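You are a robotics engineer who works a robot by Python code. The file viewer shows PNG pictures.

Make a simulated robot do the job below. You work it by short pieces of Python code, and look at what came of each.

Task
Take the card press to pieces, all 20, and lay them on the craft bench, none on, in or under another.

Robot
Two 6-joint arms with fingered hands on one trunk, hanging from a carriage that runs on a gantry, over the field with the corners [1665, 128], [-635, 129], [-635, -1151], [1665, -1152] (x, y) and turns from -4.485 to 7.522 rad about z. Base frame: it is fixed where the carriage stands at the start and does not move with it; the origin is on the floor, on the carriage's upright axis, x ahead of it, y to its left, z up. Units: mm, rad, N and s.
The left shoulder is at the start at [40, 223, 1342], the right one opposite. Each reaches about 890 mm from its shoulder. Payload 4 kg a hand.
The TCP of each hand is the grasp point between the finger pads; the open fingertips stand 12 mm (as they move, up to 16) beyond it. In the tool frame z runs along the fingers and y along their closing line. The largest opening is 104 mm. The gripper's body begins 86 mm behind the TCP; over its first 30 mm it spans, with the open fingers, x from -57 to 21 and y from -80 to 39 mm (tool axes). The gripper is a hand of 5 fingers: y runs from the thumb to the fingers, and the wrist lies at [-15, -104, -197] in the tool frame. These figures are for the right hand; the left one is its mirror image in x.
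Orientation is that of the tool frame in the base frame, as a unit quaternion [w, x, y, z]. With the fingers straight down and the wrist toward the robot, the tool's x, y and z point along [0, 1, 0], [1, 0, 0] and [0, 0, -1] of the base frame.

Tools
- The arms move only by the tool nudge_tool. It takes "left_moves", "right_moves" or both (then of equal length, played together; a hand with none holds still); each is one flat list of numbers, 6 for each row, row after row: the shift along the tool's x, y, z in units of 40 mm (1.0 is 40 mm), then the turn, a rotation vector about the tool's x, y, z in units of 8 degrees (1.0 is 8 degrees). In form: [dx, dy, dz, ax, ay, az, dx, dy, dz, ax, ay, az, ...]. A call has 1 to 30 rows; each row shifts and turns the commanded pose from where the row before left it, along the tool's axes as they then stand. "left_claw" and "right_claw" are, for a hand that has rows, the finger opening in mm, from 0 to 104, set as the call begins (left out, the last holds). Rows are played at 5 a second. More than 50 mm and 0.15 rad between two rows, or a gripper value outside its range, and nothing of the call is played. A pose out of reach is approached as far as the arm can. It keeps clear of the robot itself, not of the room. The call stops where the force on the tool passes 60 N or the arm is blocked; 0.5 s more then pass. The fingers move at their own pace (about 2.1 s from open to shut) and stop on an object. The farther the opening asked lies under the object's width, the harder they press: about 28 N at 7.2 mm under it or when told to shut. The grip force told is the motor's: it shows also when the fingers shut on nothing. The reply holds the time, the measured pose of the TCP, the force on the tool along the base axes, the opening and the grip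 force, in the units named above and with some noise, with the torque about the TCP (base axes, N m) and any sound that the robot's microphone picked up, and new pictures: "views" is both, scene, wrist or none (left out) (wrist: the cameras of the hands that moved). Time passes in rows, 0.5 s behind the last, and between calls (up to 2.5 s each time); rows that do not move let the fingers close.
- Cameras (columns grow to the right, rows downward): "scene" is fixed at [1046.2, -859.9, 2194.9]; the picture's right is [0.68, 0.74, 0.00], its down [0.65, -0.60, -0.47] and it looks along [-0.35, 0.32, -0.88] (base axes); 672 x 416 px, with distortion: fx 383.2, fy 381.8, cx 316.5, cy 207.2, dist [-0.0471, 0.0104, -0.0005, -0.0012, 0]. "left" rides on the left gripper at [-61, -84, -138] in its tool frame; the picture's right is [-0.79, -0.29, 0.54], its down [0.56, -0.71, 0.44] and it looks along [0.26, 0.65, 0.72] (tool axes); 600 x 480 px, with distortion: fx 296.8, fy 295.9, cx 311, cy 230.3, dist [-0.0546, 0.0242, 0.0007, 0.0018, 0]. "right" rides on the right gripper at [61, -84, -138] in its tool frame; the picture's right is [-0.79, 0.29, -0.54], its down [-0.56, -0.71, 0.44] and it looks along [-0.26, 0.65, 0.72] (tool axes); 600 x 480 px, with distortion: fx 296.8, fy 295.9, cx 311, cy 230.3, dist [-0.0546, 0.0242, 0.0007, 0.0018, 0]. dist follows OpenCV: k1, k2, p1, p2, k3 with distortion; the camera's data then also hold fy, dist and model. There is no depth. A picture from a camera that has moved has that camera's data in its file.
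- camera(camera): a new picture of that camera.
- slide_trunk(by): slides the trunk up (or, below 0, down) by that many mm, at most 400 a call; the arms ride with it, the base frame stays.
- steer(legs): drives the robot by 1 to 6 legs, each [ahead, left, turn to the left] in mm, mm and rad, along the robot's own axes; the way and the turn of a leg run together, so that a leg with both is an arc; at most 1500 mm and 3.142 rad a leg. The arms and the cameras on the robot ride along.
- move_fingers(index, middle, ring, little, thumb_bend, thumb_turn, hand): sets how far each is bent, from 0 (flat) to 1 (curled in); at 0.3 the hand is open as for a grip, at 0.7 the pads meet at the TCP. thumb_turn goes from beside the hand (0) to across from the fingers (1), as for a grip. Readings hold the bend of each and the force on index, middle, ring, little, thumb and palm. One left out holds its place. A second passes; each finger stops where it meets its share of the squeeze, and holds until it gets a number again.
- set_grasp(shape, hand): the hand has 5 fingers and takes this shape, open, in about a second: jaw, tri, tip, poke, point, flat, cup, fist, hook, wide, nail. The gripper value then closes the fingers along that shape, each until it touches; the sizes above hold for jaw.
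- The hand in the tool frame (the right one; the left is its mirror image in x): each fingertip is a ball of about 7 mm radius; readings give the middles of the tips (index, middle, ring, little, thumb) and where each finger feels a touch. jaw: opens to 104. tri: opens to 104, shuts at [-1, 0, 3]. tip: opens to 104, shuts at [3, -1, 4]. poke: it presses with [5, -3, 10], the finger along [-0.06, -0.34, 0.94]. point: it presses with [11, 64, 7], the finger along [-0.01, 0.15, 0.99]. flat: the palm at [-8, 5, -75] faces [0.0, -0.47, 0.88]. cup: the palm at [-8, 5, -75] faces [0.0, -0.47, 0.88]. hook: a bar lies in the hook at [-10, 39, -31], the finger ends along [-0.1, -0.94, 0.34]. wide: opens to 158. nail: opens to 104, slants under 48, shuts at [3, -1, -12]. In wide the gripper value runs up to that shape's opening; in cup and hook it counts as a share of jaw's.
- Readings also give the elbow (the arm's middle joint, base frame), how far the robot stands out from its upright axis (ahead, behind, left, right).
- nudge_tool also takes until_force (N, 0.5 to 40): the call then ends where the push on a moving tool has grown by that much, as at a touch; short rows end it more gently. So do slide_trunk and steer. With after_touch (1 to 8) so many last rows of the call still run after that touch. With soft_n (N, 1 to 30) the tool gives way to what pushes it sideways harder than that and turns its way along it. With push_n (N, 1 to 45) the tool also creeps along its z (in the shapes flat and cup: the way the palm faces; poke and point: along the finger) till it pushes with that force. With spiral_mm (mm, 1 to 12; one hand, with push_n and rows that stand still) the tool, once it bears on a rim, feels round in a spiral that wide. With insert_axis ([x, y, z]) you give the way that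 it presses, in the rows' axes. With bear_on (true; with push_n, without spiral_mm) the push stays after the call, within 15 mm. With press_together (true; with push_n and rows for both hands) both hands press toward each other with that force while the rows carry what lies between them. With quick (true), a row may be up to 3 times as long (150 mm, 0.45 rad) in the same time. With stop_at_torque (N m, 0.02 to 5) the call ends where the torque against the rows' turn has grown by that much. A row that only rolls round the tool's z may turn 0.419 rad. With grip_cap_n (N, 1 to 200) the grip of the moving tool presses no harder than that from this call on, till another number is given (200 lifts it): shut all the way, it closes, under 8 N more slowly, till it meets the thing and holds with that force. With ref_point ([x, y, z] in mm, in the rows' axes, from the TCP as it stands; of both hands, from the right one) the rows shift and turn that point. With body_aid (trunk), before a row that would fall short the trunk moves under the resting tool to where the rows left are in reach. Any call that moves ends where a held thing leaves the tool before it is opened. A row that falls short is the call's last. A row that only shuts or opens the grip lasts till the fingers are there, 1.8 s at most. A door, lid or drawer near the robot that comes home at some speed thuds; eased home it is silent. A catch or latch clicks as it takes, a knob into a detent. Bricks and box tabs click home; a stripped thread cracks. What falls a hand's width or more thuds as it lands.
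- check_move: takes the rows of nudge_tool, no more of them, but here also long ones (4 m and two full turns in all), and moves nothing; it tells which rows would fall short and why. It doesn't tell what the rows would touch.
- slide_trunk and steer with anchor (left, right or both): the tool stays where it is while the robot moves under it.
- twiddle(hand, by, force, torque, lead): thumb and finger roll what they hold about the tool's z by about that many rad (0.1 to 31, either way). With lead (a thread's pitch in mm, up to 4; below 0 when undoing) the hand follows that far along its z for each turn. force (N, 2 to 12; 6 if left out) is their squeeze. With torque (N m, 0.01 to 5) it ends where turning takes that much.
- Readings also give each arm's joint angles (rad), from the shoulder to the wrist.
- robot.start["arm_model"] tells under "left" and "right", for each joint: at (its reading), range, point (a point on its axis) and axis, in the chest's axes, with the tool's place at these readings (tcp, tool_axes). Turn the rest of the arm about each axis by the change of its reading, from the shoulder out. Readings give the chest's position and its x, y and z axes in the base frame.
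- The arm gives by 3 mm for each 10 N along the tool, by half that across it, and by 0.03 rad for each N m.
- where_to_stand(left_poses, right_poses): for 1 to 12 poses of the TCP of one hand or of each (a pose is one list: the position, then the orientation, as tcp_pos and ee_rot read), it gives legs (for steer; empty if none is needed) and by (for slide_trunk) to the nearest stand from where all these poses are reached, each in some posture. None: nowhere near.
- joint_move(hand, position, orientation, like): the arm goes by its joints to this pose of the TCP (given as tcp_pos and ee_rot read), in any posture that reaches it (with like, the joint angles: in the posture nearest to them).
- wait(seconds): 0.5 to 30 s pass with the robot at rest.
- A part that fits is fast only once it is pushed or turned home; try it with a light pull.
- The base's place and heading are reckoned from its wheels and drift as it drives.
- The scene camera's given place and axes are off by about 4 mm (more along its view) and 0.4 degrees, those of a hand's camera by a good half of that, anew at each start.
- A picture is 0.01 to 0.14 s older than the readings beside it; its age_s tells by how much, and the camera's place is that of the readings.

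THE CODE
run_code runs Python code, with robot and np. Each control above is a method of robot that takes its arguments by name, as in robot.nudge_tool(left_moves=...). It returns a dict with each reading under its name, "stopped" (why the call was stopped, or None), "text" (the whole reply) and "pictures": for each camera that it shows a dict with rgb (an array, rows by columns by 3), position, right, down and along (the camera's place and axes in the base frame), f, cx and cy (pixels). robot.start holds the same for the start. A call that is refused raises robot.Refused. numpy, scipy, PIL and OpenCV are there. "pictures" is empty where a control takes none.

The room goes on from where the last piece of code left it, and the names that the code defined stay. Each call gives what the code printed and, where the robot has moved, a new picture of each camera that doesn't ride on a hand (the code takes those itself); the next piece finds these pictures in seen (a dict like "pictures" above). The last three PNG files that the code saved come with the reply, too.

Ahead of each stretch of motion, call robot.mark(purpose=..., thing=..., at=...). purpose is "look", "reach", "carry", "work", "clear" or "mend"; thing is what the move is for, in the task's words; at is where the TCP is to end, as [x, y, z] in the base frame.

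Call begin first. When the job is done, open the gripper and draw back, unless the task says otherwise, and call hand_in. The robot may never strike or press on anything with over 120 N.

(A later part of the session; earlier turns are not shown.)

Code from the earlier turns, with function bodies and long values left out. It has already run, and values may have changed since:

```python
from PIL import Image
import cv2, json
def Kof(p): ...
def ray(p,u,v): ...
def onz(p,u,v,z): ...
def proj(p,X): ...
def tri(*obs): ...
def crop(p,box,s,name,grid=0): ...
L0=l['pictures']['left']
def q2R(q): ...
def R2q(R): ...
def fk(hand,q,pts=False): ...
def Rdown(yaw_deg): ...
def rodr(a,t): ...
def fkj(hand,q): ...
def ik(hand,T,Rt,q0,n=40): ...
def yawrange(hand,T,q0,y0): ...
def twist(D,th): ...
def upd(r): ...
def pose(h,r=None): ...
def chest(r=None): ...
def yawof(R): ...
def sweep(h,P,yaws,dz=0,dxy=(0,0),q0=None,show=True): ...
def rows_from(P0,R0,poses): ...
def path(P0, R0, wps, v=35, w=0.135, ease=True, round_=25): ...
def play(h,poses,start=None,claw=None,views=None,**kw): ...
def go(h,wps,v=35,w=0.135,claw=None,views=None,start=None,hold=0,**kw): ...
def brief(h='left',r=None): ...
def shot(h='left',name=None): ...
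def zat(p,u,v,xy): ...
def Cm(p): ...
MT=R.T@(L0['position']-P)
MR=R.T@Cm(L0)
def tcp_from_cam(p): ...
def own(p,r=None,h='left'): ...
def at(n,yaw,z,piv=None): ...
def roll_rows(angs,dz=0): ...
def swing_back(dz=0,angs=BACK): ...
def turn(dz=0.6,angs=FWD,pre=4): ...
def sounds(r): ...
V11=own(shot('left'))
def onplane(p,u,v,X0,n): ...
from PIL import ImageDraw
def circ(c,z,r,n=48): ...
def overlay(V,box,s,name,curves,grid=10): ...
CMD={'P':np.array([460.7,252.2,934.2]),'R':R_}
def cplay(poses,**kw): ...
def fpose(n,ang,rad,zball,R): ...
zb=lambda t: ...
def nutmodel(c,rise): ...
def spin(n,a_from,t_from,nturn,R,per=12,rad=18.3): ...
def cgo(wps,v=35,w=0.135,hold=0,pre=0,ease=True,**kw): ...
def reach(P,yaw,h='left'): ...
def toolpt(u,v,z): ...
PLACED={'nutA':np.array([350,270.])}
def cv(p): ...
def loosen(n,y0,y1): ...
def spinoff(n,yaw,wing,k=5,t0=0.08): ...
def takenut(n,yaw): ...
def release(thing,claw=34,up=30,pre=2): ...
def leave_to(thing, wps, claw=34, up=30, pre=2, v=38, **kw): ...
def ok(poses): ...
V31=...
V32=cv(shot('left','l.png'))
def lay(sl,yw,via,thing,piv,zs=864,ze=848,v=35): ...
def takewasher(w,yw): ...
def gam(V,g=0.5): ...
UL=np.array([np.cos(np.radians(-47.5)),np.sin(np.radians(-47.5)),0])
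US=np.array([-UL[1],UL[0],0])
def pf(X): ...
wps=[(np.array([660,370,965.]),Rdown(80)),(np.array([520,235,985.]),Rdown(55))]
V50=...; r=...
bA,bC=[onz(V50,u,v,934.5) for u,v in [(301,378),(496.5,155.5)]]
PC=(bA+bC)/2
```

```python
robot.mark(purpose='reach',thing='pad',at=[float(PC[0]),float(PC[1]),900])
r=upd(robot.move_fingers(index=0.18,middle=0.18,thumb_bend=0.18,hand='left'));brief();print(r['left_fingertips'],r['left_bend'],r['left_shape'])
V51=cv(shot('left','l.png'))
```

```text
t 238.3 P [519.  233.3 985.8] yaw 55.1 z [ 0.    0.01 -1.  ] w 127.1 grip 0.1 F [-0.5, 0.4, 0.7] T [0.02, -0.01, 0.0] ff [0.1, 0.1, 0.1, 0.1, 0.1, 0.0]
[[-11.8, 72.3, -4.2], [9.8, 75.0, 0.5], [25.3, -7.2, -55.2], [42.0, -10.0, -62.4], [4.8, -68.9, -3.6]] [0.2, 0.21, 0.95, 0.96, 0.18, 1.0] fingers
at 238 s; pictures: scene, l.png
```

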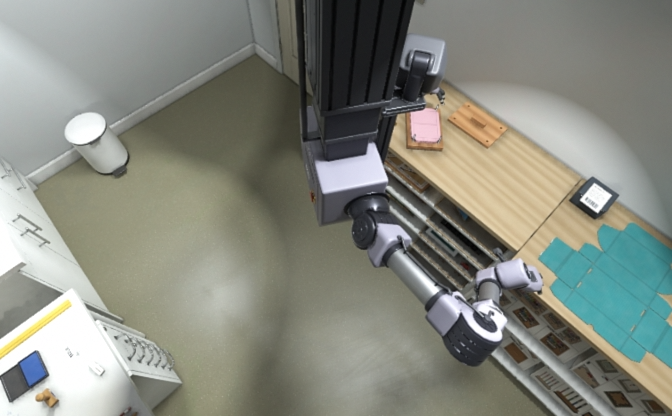

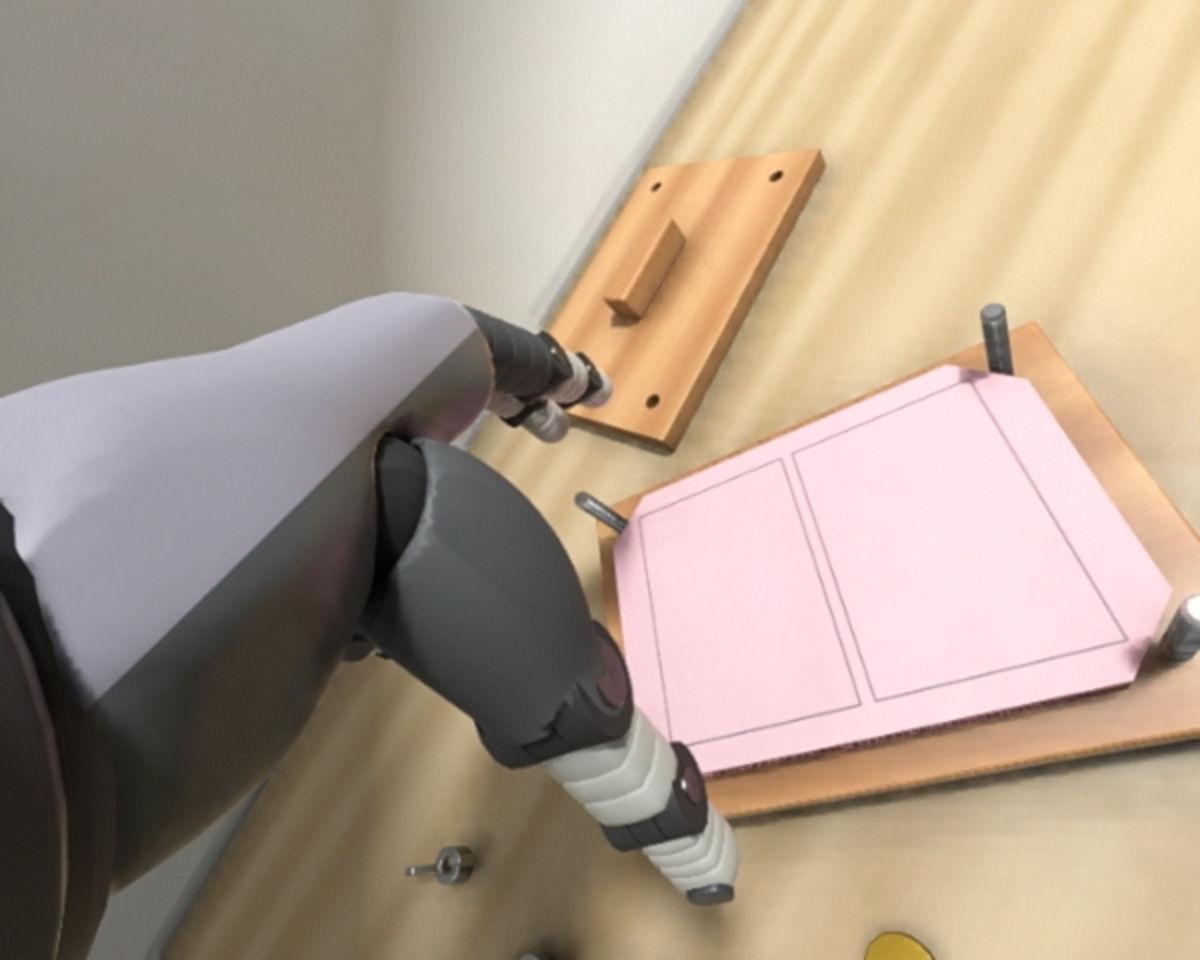

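```python
r=upd(robot.move_fingers(index=0.13,middle=0.14,thumb_bend=0.11,hand='left'));print(r['left_width'],r['left_fingertips'],r['left_bend'])
WPIV=np.array([1.5,1.0,0]);YP=42.4
r=cgo([at(PC,YP,940,WPIV),at(PC,YP,922,WPIV)],v=22);brief();print(r['left_fingertips'],r['left_bend'])
V52=cv(shot('left','l.png'))
crop(V52,(270,330,450,480),6,'a.png',10)
```

```text
141.1 [[-14.8, 82.2, -10.2], [9.6, 84.9, -3.9], [25.3, -7.2, -55.2], [42.0, -10.0, -62.4], [5.0, -72.5, -5.2]] [0.13, 0.14, 0.95, 0.96, 0.05, 1.0]
t 240.7 P [559.1 218.3 922.4] yaw 42.4 z [ 0.  0. -1.] w 141.3 grip 0.1 F [-0.6, -0.5, 0.0] T [0.0, 0.03, 0.01] ff [0.0, 0.0, 0.0, 0.0, 0.0, 0.0]
[[-14.8, 82.2, -10.2], [9.6, 84.9, -3.9], [25.3, -7.2, -55.2], [42.0, -10.0, -62.4], [5.0, -72.5, -5.2]] [0.13, 0.14, 0.95, 0.96, 0.05, 1.0]
at 241 s; pictures: scene, l.png, a.png
```

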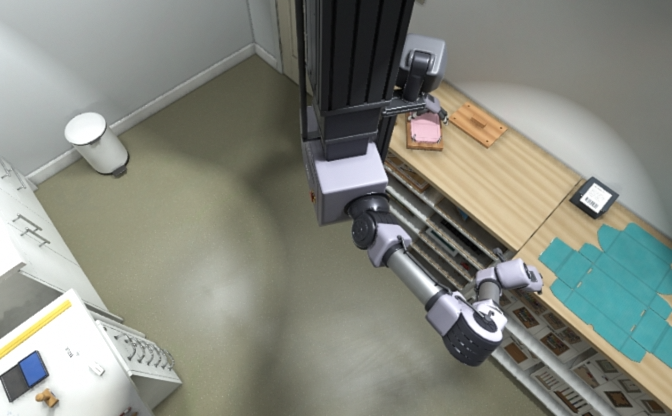

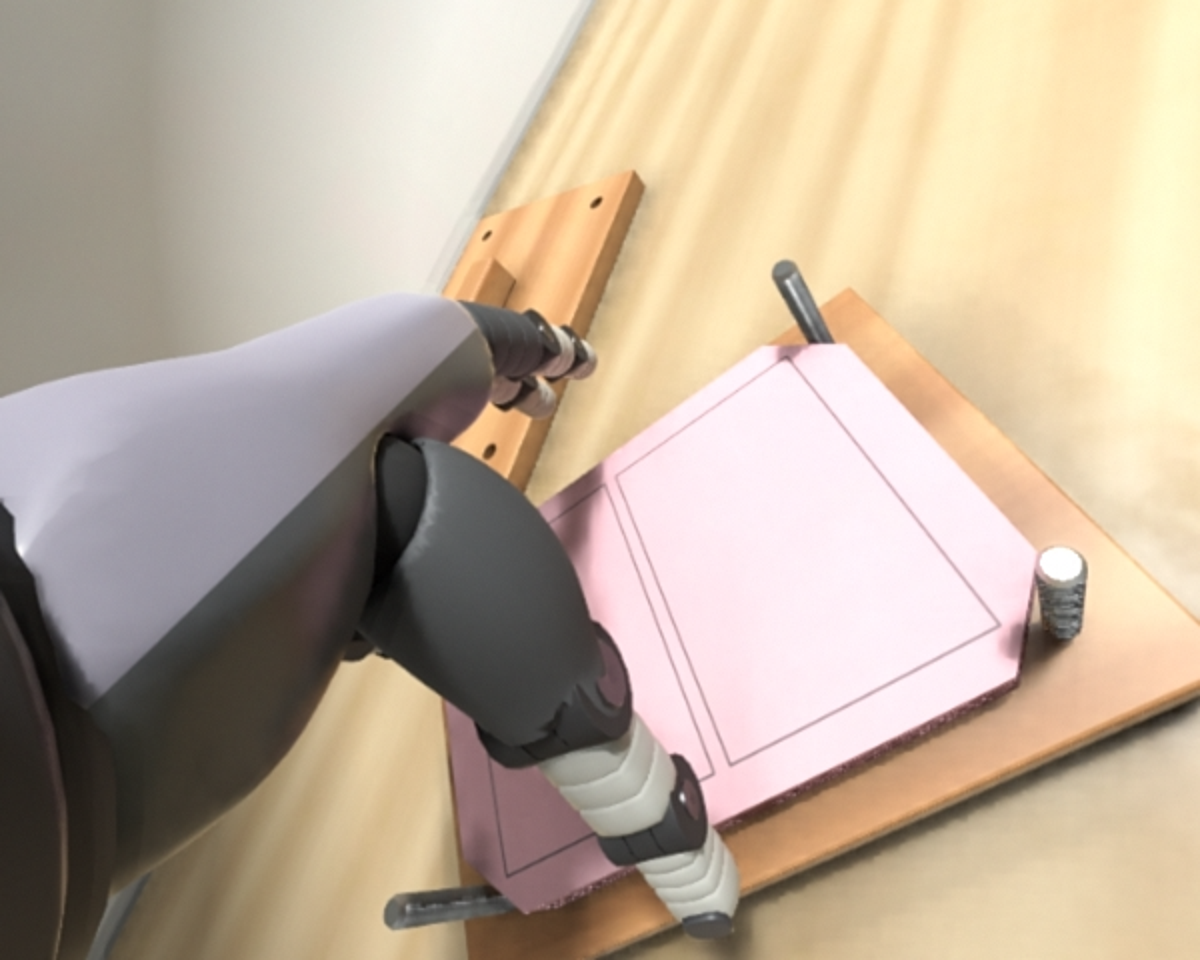

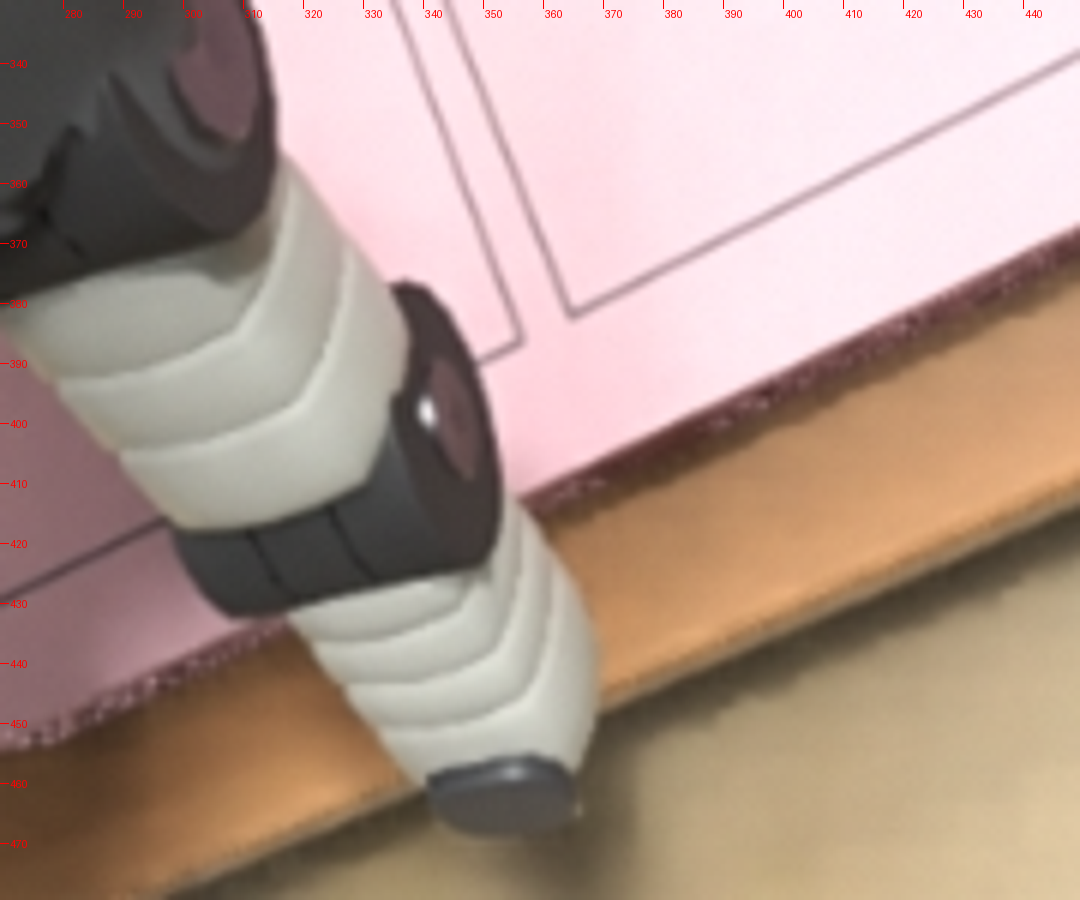

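```python
def subcorner(V,u,v):
    return u,v
pairs=[((484.5,190),(394,179)),((563.5,319.5),(499.3,312.5)),((437.5,350.2),(364.7,382.3)),((429.7,352),(356.3,386.3)),((336.3,374.3),(253.3,438.3)),((396.5,227),(308,237.5)),((391,229.5),(302.5,242.5)),((514.5,190),(423,172)),((567,341),(509,340.5))]
for a,b in pairs:
    X,e=tri((V50,*a),(V52,*b));print(pf(X),e)
X,e=tri((V50,496.5,155.5),(V52,391.7,135));print('boltC',pf(X),e)
X,e=tri((V50,301,378),(V52,196,456));print('boltA',pf(X),e)
X,e=tri((V50,517,161),(V52,425,143.7));print('base corner',pf(X),e)
for uv in [(394,179),(499.3,312.5),(253.3,438.3),(364.7,382.3),(308,237.5)]: print(pf(onz(V52,*uv,902)))
```

```text
[ 74.74  51.56 902.52] [0.37, 0.37]
[ 74.28 -51.53 907.1 ] [0.45, 0.45]
[  2.79 -51.61 907.27] [0.44, 0.44]
[ -2.46 -51.45 906.79] [0.41, 0.41]
[-73.48 -51.93 907.5 ] [0.54, 0.54]
[  3.39  48.45 907.71] [0.19, 0.19]
[ -1.89  48.19 907.38] [0.54, 0.54]
[ 90.81  39.64 905.72] [0.32, 0.32]
[ 70.31 -62.66 907.37] [0.61, 0.61]
boltC [ 87.01  53.34 934.23] [0.39, 0.39]
boltA [-84.89 -54.39 938.18] [0.41, 0.41]
base corner [108.02  73.33 889.55] [0.13, 0.13]
[ 74.45  51.79 902.  ]
[ 74.45 -50.82 902.  ]
[-78.37 -51.29 902.  ]
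[  0.68 -50.91 902.  ]
[  1.07  53.27 902.  ]
at 241 s; pictures: none, as the robot has not moved
```

```python
WPIV=np.array([1.5,2.5,0])
ctr=PC+UL*(-1.0)+US*0.5
r=cgo([at(ctr,YP,900.5,WPIV)],v=6,grip_cap_n=6,until_force=2.5);brief();print(r['left_fingertips'],r.get('left_touch'))
if not r.get('stopped'):
    r=upd(robot.move_fingers(index=0.3,middle=0.3,thumb_bend=0.3,hand='left'));brief();print(r['left_fingertips'],r.get('left_touch'),r['left_bend'])
V53=cv(shot('left','l.png'))
crop(V53,(270,330,450,480),6,'a.png',10);crop(V53,(240,150,340,250),8,'b.png',10)
```

```text
t 242.1 P [557.3 219.5 899.4] yaw 42.4 z [ 0.  0. -1.] w 140.0 grip 0.0 F [-1.0, -0.7, 0.2] T [-0.01, -0.04, -0.02] ff [0.0, 0.0, 0.0, 0.0, 0.0, 0.0]
[[-14.8, 82.2, -10.2], [9.6, 84.9, -3.9], [25.3, -7.2, -55.2], [42.0, -10.0, -62.4], [6.4, -71.8, -4.0]] None
t 243.4 P [558.  219.3 900.3] yaw 42.4 z [-0.  0. -1.] w 125.2 grip 3.7 F [-2.3, -1.0, 2.1] T [-0.07, 0.1, -0.04] ff [0.0, 1.7, 0.0, 0.0, 4.7, 0.0]
[[-12.5, 76.0, -5.6], [10.2, 72.7, 2.2], [25.3, -7.2, -55.2], [42.0, -10.0, -62.4], [4.6, -63.9, -0.8]] [None, [10.3, 68.1, -0.7], None, None, [4.4, -55.9, -2.5]] [0.19, 0.21, 0.95, 0.96, 0.13, 1.0]
at 243 s; pictures: scene, l.png, a.png, b.png
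```

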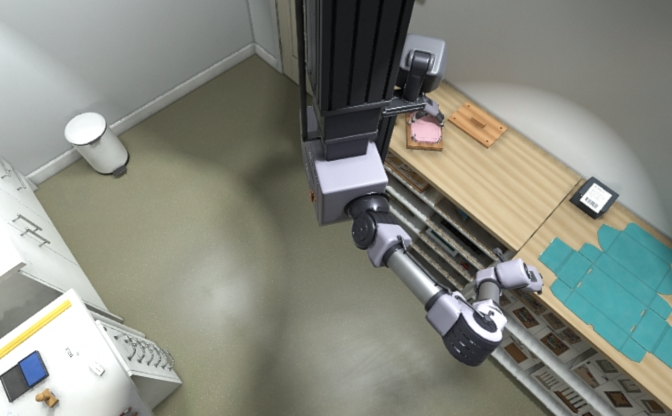

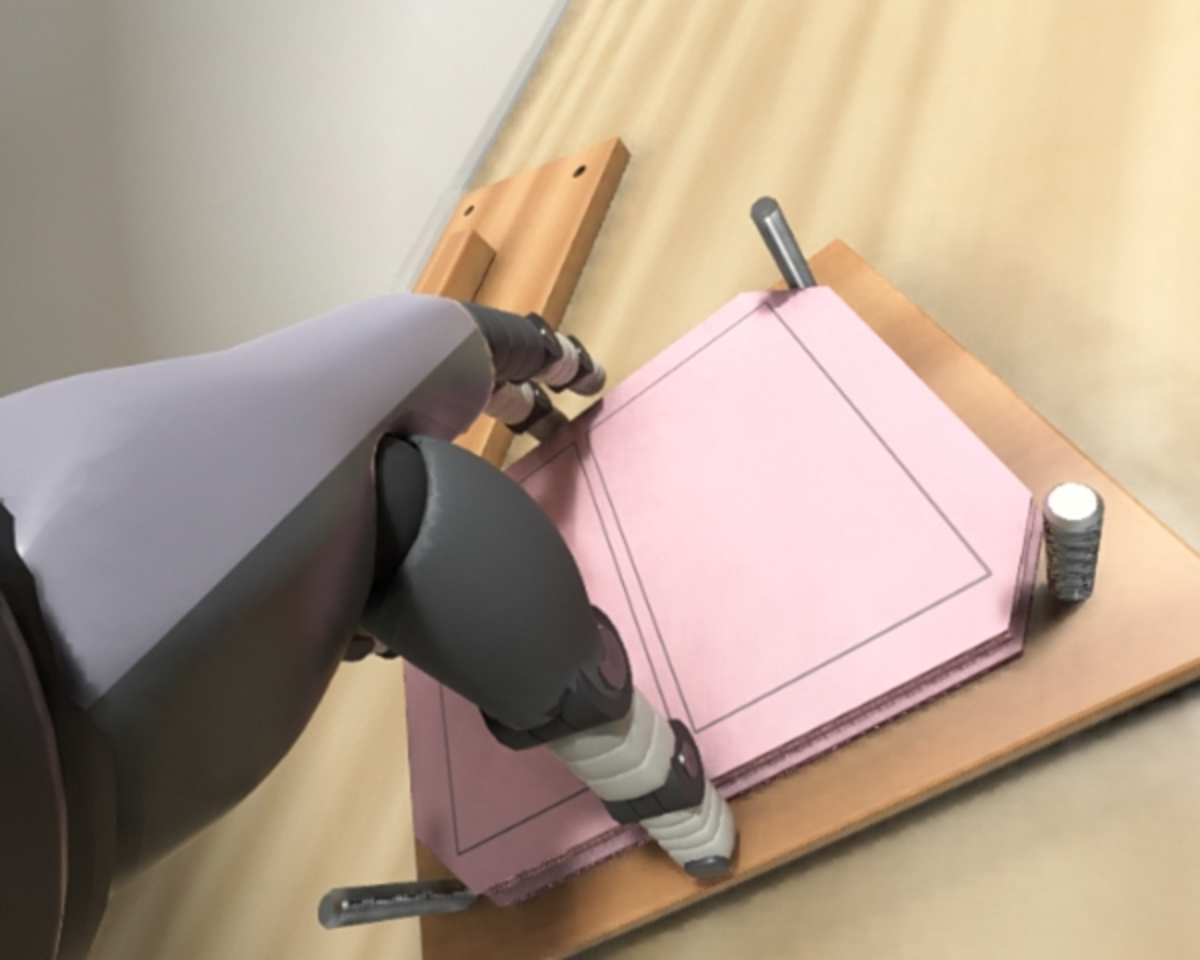

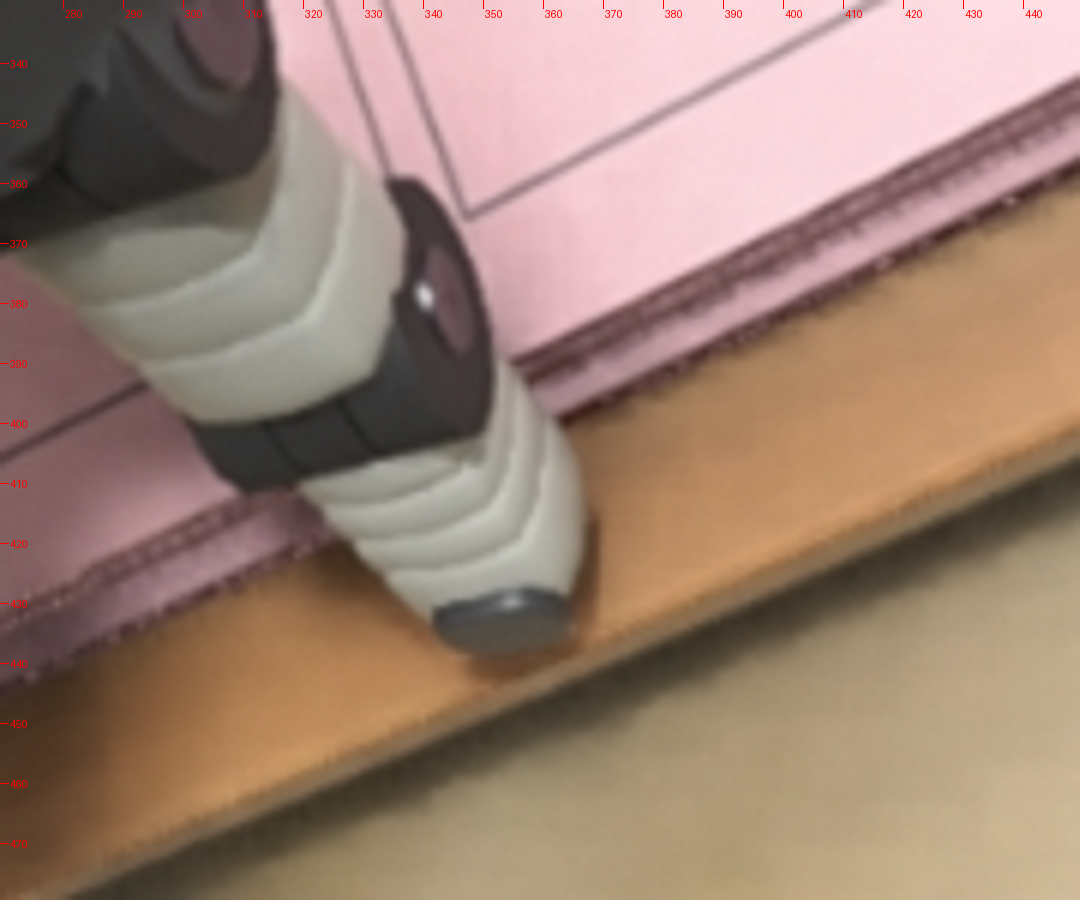

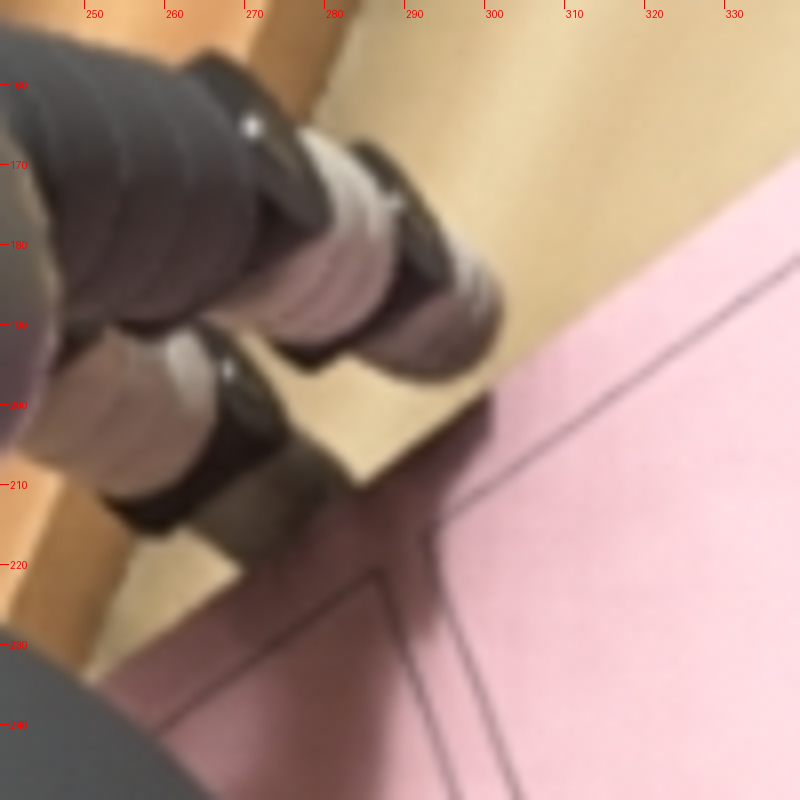

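```python
r=upd(robot.wait(seconds=0.6));brief();print(r['left_fingertips'],r.get('left_touch'),r['left_bend'],r['left_mean force'])
ims=[shot('left') for i in range(4)]
def avgshot(n=6):
    ps=[shot('left') for i in range(n)];q=dict(ps[-1]);q['rgb']=np.mean([p['rgb'] for p in ps],0).round().astype(np.uint8);return cv(q)
V54=avgshot()
crop(V54,(470,235,560,345),10,'a.png',10);crop(V54,(240,150,340,250),8,'b.png',10)
```

```text
t 244.0 P [558.  219.3 900.7] yaw 42.4 z [-0.  0. -1.] w 122.8 grip 3.8 F [-1.0, -1.0, 1.9] T [-0.08, 0.1, 0.0] ff [0.5, 2.4, 0.0, 0.0, 5.3, 0.0]
[[-12.8, 73.4, -4.5], [10.2, 72.7, 2.2], [25.3, -7.2, -55.2], [42.0, -10.0, -62.4], [5.7, -62.7, -1.1]] [[-12.4, 68.2, -1.9], [9.2, 67.6, 0.2], None, None, [4.4, -55.9, -1.6]] [0.21, 0.22, 0.95, 0.96, 0.09, 1.0] [-1.86, -1.14, 2.15]
at 244 s; pictures: scene, a.png, b.png
```

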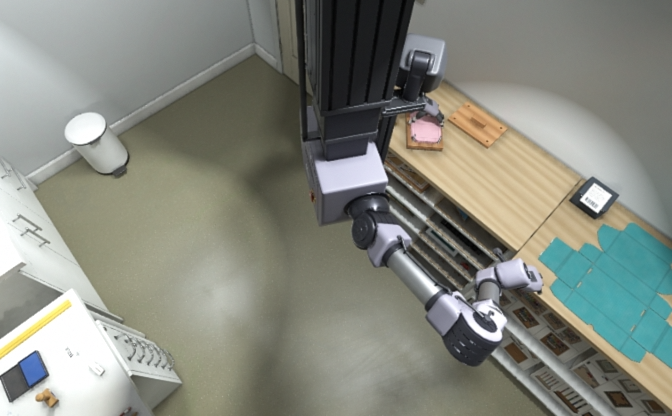

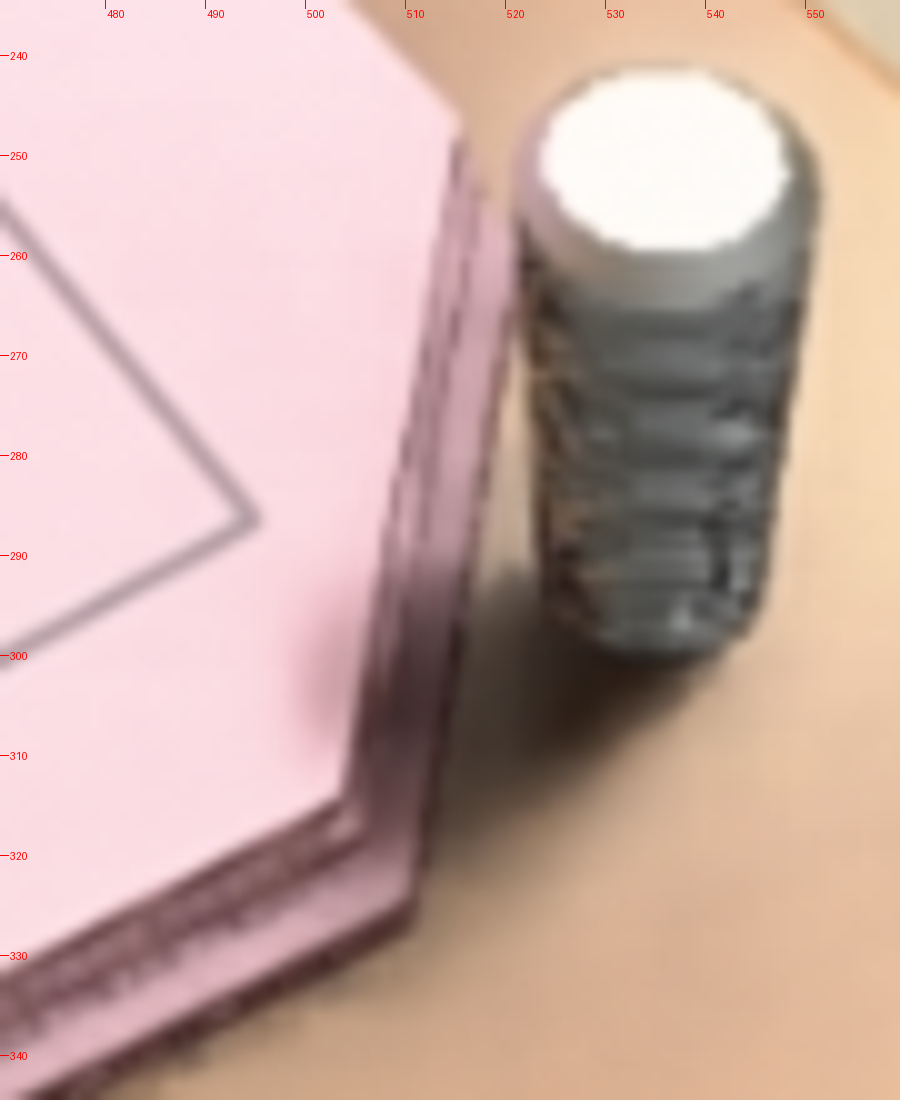

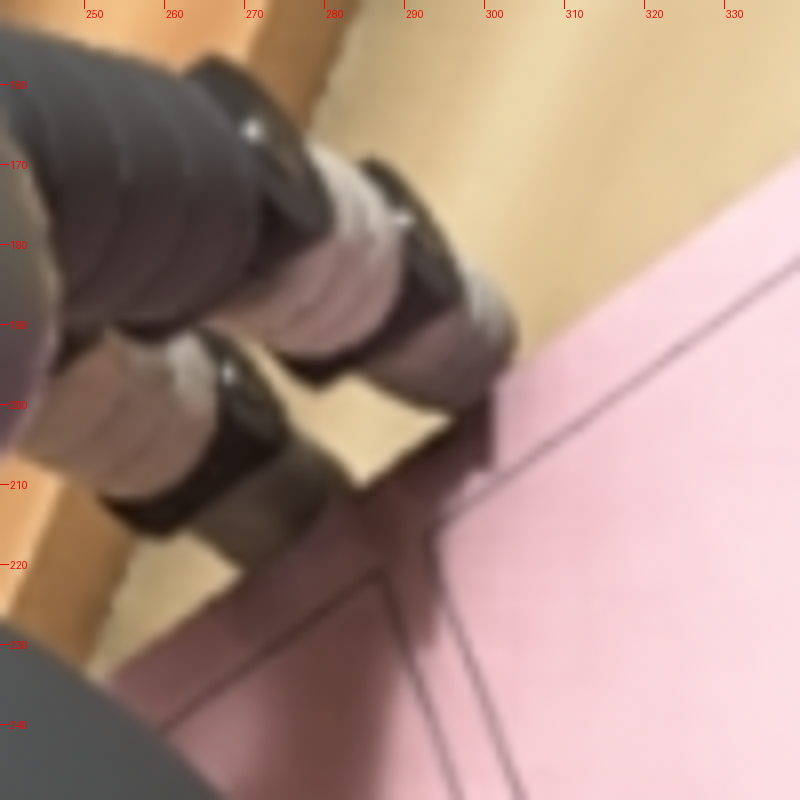

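```python
robot.mark(purpose='carry',thing='pad',at=[1085,400,866])
P0=CMD['P'].copy();R0=CMD['R'];Y=R0[:,1]
r=cplay([(P0+Y*1.5+[0,0,1.5],R0),(P0+Y*2.5+[0,0,5],R0),(P0+Y*2.5+[0,0,10],R0),(P0+Y*2.5+[0,0,14],R0)]);brief();print(r['left_fingertips'],r.get('left_touch'),r['left_bend'])
V55=cv(shot('left','l.png'));crop(V55,(440,220,600,400),5,'a.png',10)
```

```text
STOPPED: stopped in row 4 (left hand): the held thing left the tool; the commanded pose is now the measured one
t 245.4 P [560.3 220.9 913.4] yaw 42.5 z [ 0.  0. -1.] w 112.8 grip 0.1 F [-0.4, 0.0, -0.4] T [0.01, 0.02, -0.02] ff [0.0, 0.0, 0.1, 0.0, 0.0, 0.1]
[[-11.8, 71.6, -5.0], [10.4, 68.5, 4.0], [25.3, -7.2, -55.2], [42.0, -10.0, -62.4], [4.1, -55.7, 2.8]] None [0.22, 0.24, 0.95, 0.96, 0.17, 1.0]
at 245 s; pictures: scene, l.png, a.png
```

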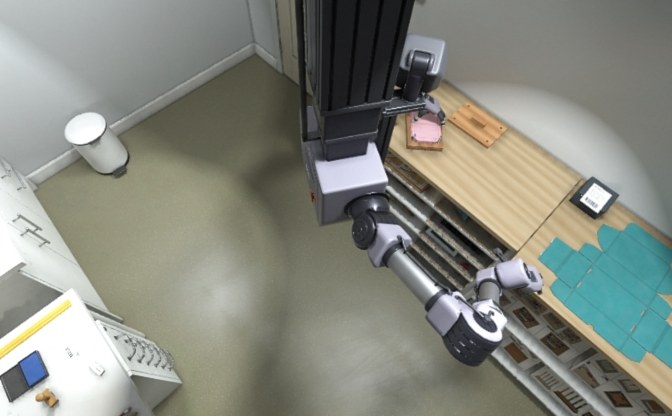

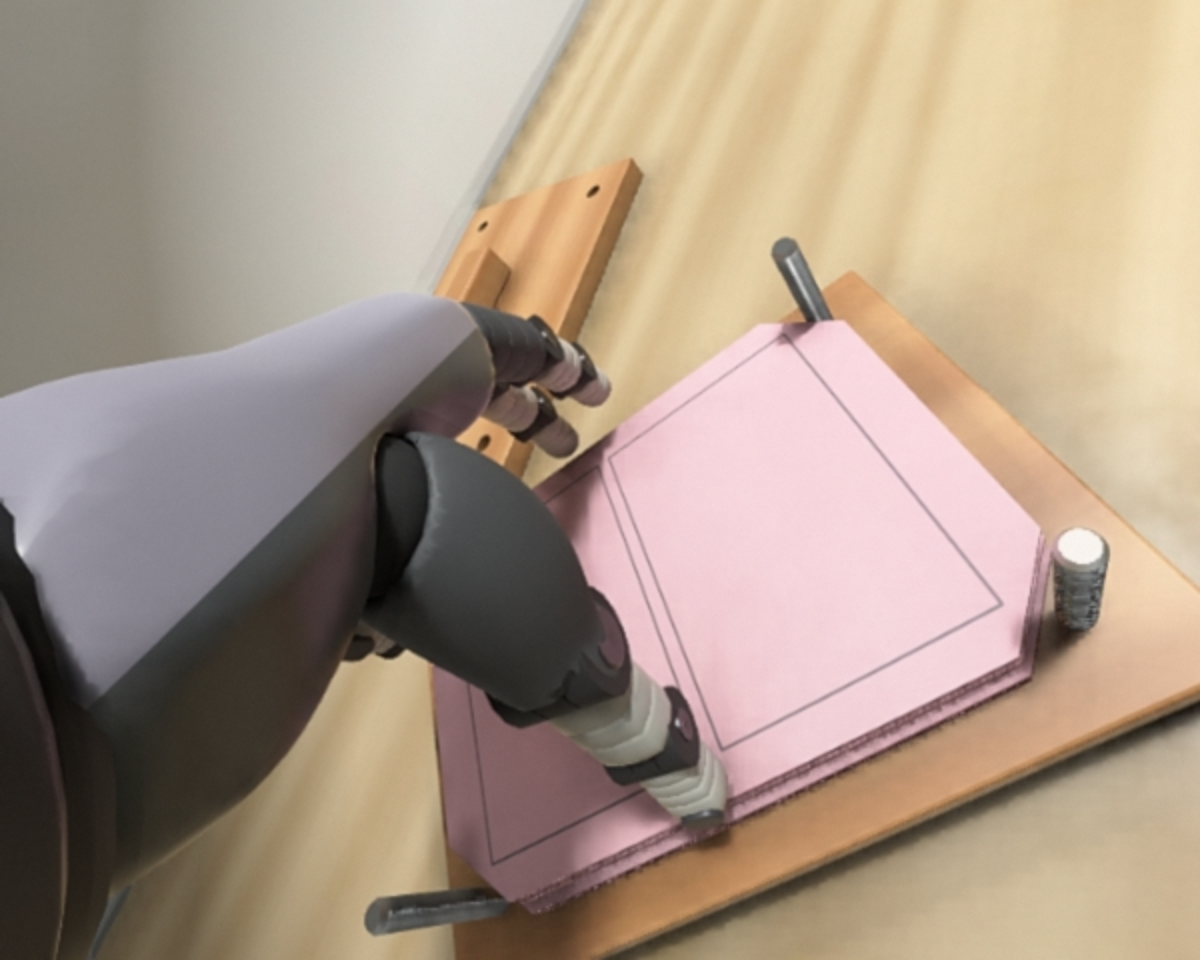

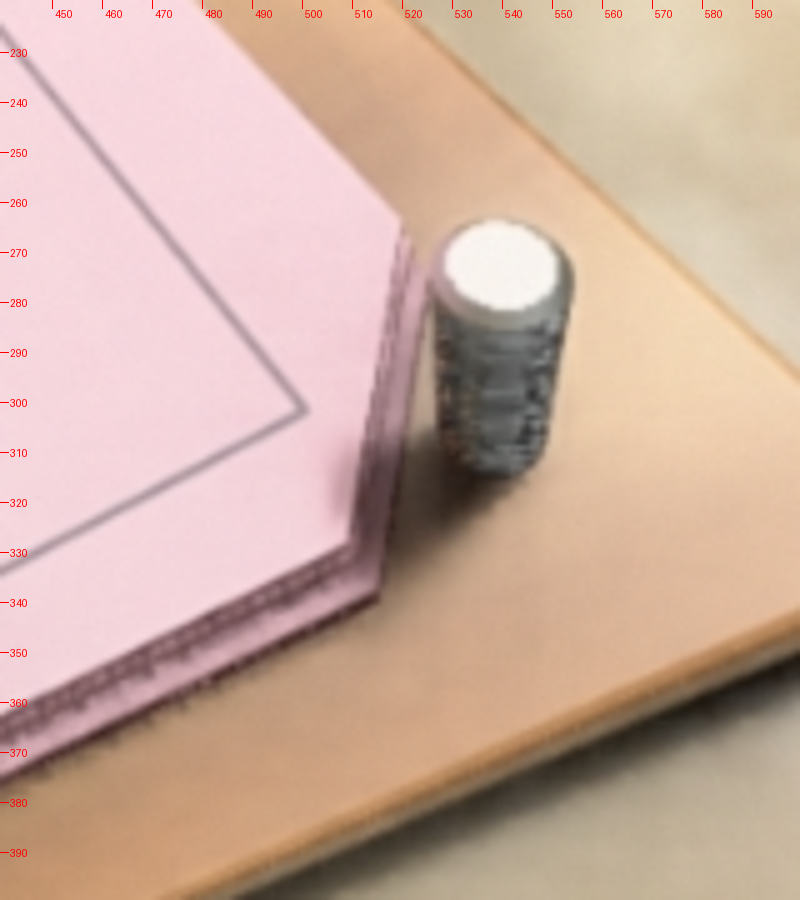

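```python
robot.mark(purpose='mend',thing='pad',at=[float(x) for x in CMD['P']+[0,0,14]])
r=cgo([(CMD['P']+[0,0,14],CMD['R'])],v=14)
r=upd(robot.set_grasp(shape='wide',hand='left'));brief();print(r['left_fingertips'],r['left_bend'])
V56=cv(shot('left','l.png'))
```

```text
t 246.9 P [560.  219.9 927.7] yaw 42.5 z [ 0.  0. -1.] w 155.7 grip 0.0 F [0.1, 0.4, 0.0] T [-0.02, 0.0, 0.01] ff [0.1, 0.0, 0.0, 0.0, 0.1, 0.0]
[[-13.5, 84.5, -15.7], [9.2, 85.2, -13.7], [32.9, 78.2, -14.5], [58.3, 71.3, -31.2], [-0.2, -84.2, -14.3]] [0.12, 0.15, 0.17, 0.07, 0.0, 0.96]
at 247 s; pictures: scene, l.png
```

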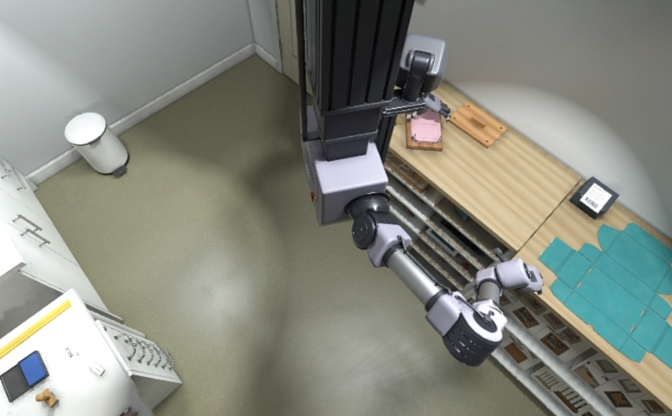

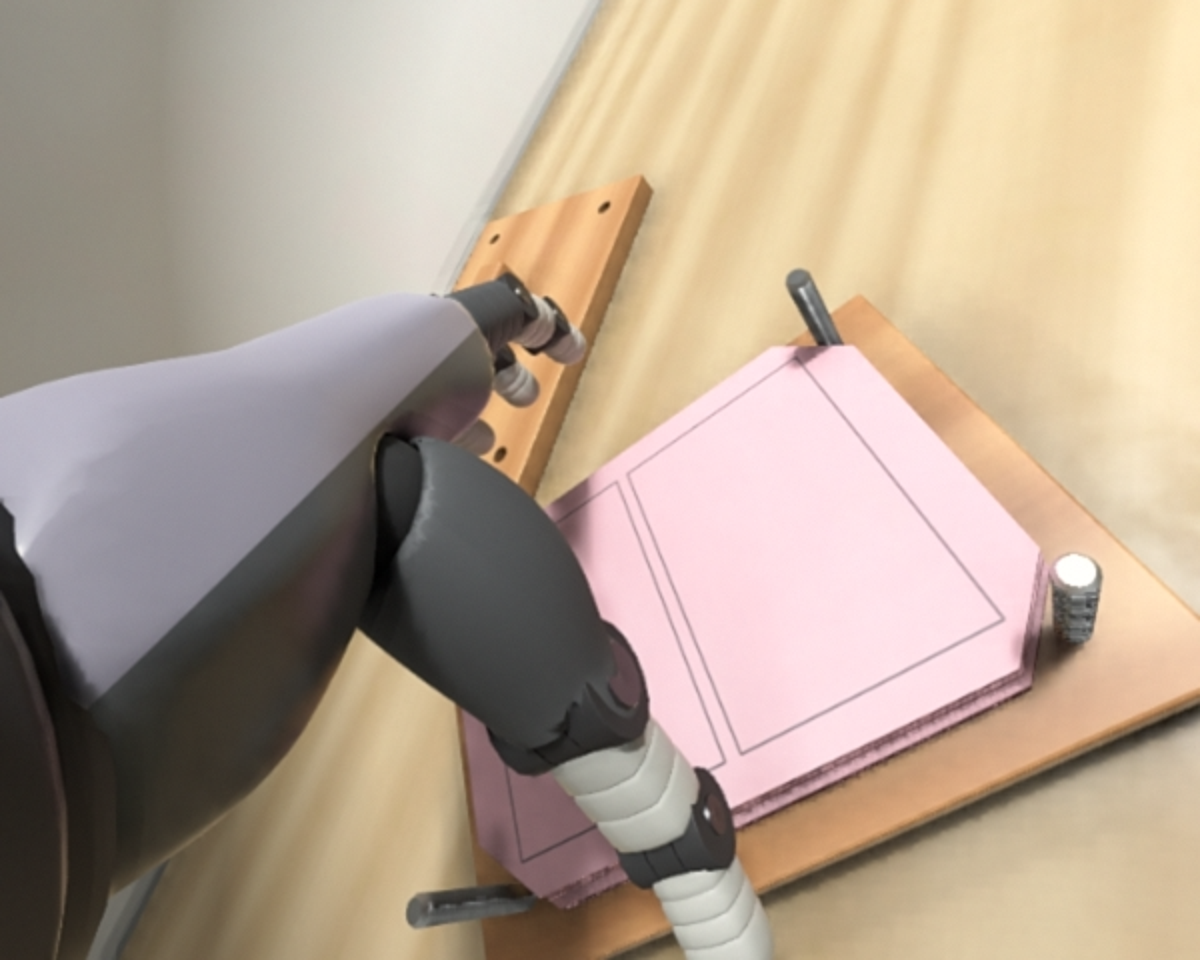

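```python
robot.mark(purpose='reach',thing='pad',at=[float(PC[0]),float(PC[1]),895])
pc=(onz(V56,399,179,903.5)+onz(V56,261.5,430.5,903.5))/2;print(pf(pc))
r=cgo([at(pc,YP,915,np.array([2.,0,0]))],v=6,claw=136);brief();print(r['left_fingertips'],r['left_bend'])
V57=cv(shot('left','l.png'))
```

```text
[  0.05   4.17 903.5 ]
t 248.2 P [564.2 221.4 916. ] yaw 42.5 z [ 0.  0. -1.] w 135.6 grip 0.1 F [-0.2, 0.4, 0.2] T [0.04, 0.01, -0.01] ff [0.1, 0.0, 0.0, 0.0, 0.0, 0.0]
[[-12.8, 74.5, -6.8], [9.8, 76.4, -5.8], [33.8, 75.0, -9.9], [58.0, 68.5, -29.0], [0.6, -77.2, -7.2]] [0.2, 0.21, 0.19, 0.1, 0.0, 0.96]
at 248 s; pictures: scene, l.png
```

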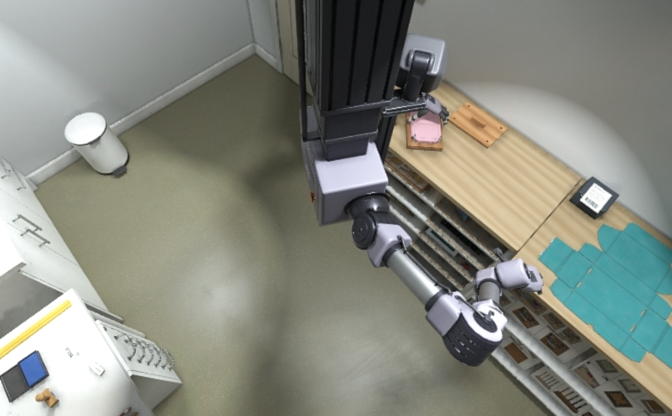

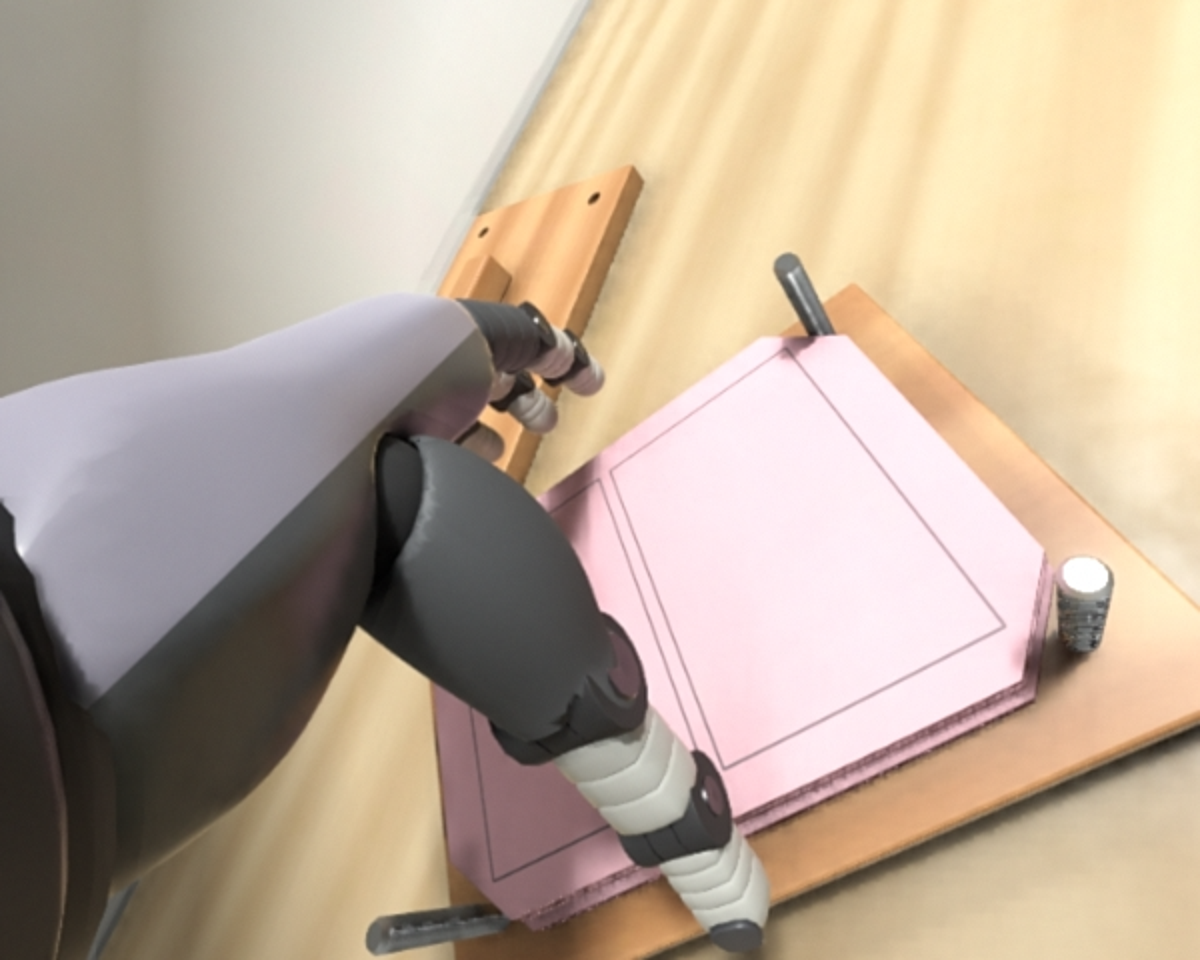

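```python
TV=dict(L0,position=MT,right=MR[:,0],down=MR[:,1],along=MR[:,2])
def yzgrid(V,box,s,name,x,ys,zs,pts=()):
    T=dict(TV,rgb=V['rgb'])
    cur=[(np.array([[x,y,z] for z in np.linspace(zs[0],zs[-1],8)]),'red' if y%50==0 else 'yellow') for y in ys]+[(np.array([[x,y,z] for y in np.linspace(ys[0],ys[-1],8)]),'blue' if z==0 else 'cyan') for z in zs]+[(np.array([p]),'lime') for p in pts]
    overlay(T,box,s,name,cur)
def rect(V,x,ys,zs,s=6):
    Y,Z=np.meshgrid(np.arange(ys[0],ys[1],1/s),np.arange(zs[0],zs[1],1/s));P=np.stack([np.full(Y.size,x),Y.ravel(),Z.ravel()],1)
    uv=proj(TV,P).reshape(Y.shape+(2,)).astype(np.float32)
    im=Image.fromarray(cv2.remap(V['rgb'],uv[...,0],uv[...,1],cv2.INTER_CUBIC));d=ImageDraw.Draw(im)
    for y in range(int(np.ceil(ys[0]/10))*10,ys[1],10): d.line([((y-ys[0])*s,0),((y-ys[0])*s,6)],fill='red');d.text(((y-ys[0])*s+2,6),str(y),fill='red')
    for z in range(int(np.ceil(zs[0]/10))*10,zs[1],10): d.line([(0,(z-zs[0])*s),(6,(z-zs[0])*s)],fill='red');d.text((8,(z-zs[0])*s-5),str(z),fill='red')
    return im
def tile(ims,n,name):
    w,h=ims[0].size;T=Image.new('RGB',(w*n,h*((len(ims)+n-1)//n)))
    for i,m in enumerate(ims):T.paste(m,((i%n)*w,(i//n)*h))
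    T.save(name)
tile([rect(V,x,(-100,-10),(-60,20),4) for V,x in ((V57,0),(V53,5),(V55,4),(V31,0),(V11,0),(V32,-1))],3,'a.png')
tile([rect(V,x,(10,110),(-60,20),4) for V,x in ((V56,-13.5),(V57,-13),(V53,-12.5),(V31,-11),(V11,-8.5),(V32,-8))],3,'b.png')
```

```text
at 248 s; pictures: a.png, b.png
```

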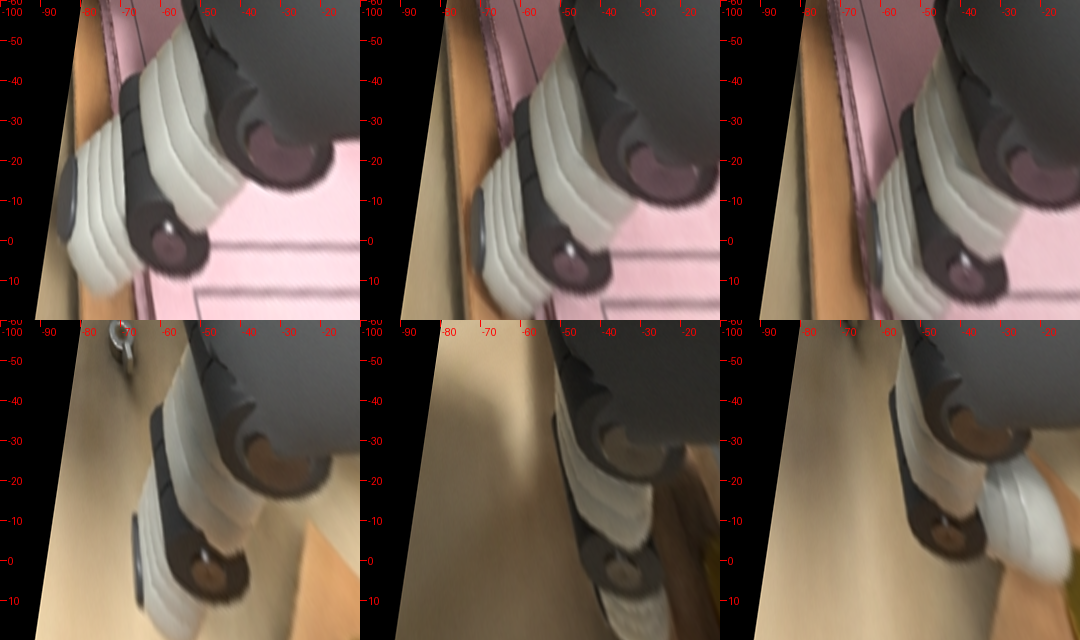

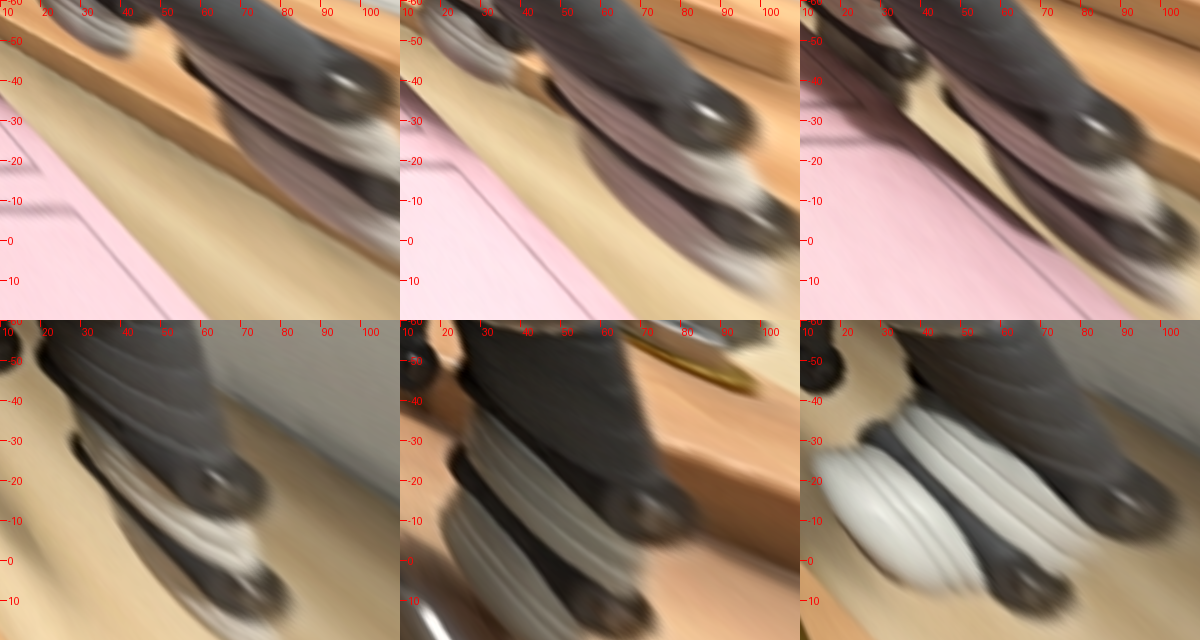

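```python
r=cgo([at(pc,YP,930,np.array([2.,15,0]))],v=10,claw=158,hold=1)
r=upd(robot.move_fingers(ring=0.92,little=0.92,thumb_bend=0.30,thumb_turn=0.98,hand='left'));brief();print(r['left_fingertips'],r['left_bend'])
V58=cv(shot('left','l.png'))
tile([rect(V58,r['left_fingertips'][4][0],(-100,-10),(-60,20),5)],1,'a.png')
```

```text
t 250.7 P [553.6 209.8 930. ] yaw 42.5 z [ 0.  0. -1.] w 135.8 grip 0.1 F [-0.2, -1.1, 0.0] T [0.02, -0.01, 0.0] ff [0.1, 0.0, 0.0, 0.0, 0.0, 0.0]
[[-14.0, 85.4, -16.6], [10.1, 86.0, -16.1], [33.5, 73.9, -13.5], [57.0, 65.8, -26.8], [-3.1, -64.2, 0.4]] [0.12, 0.14, 0.2, 0.14, 0.27, 0.96]
at 251 s; pictures: scene, l.png, a.png
```

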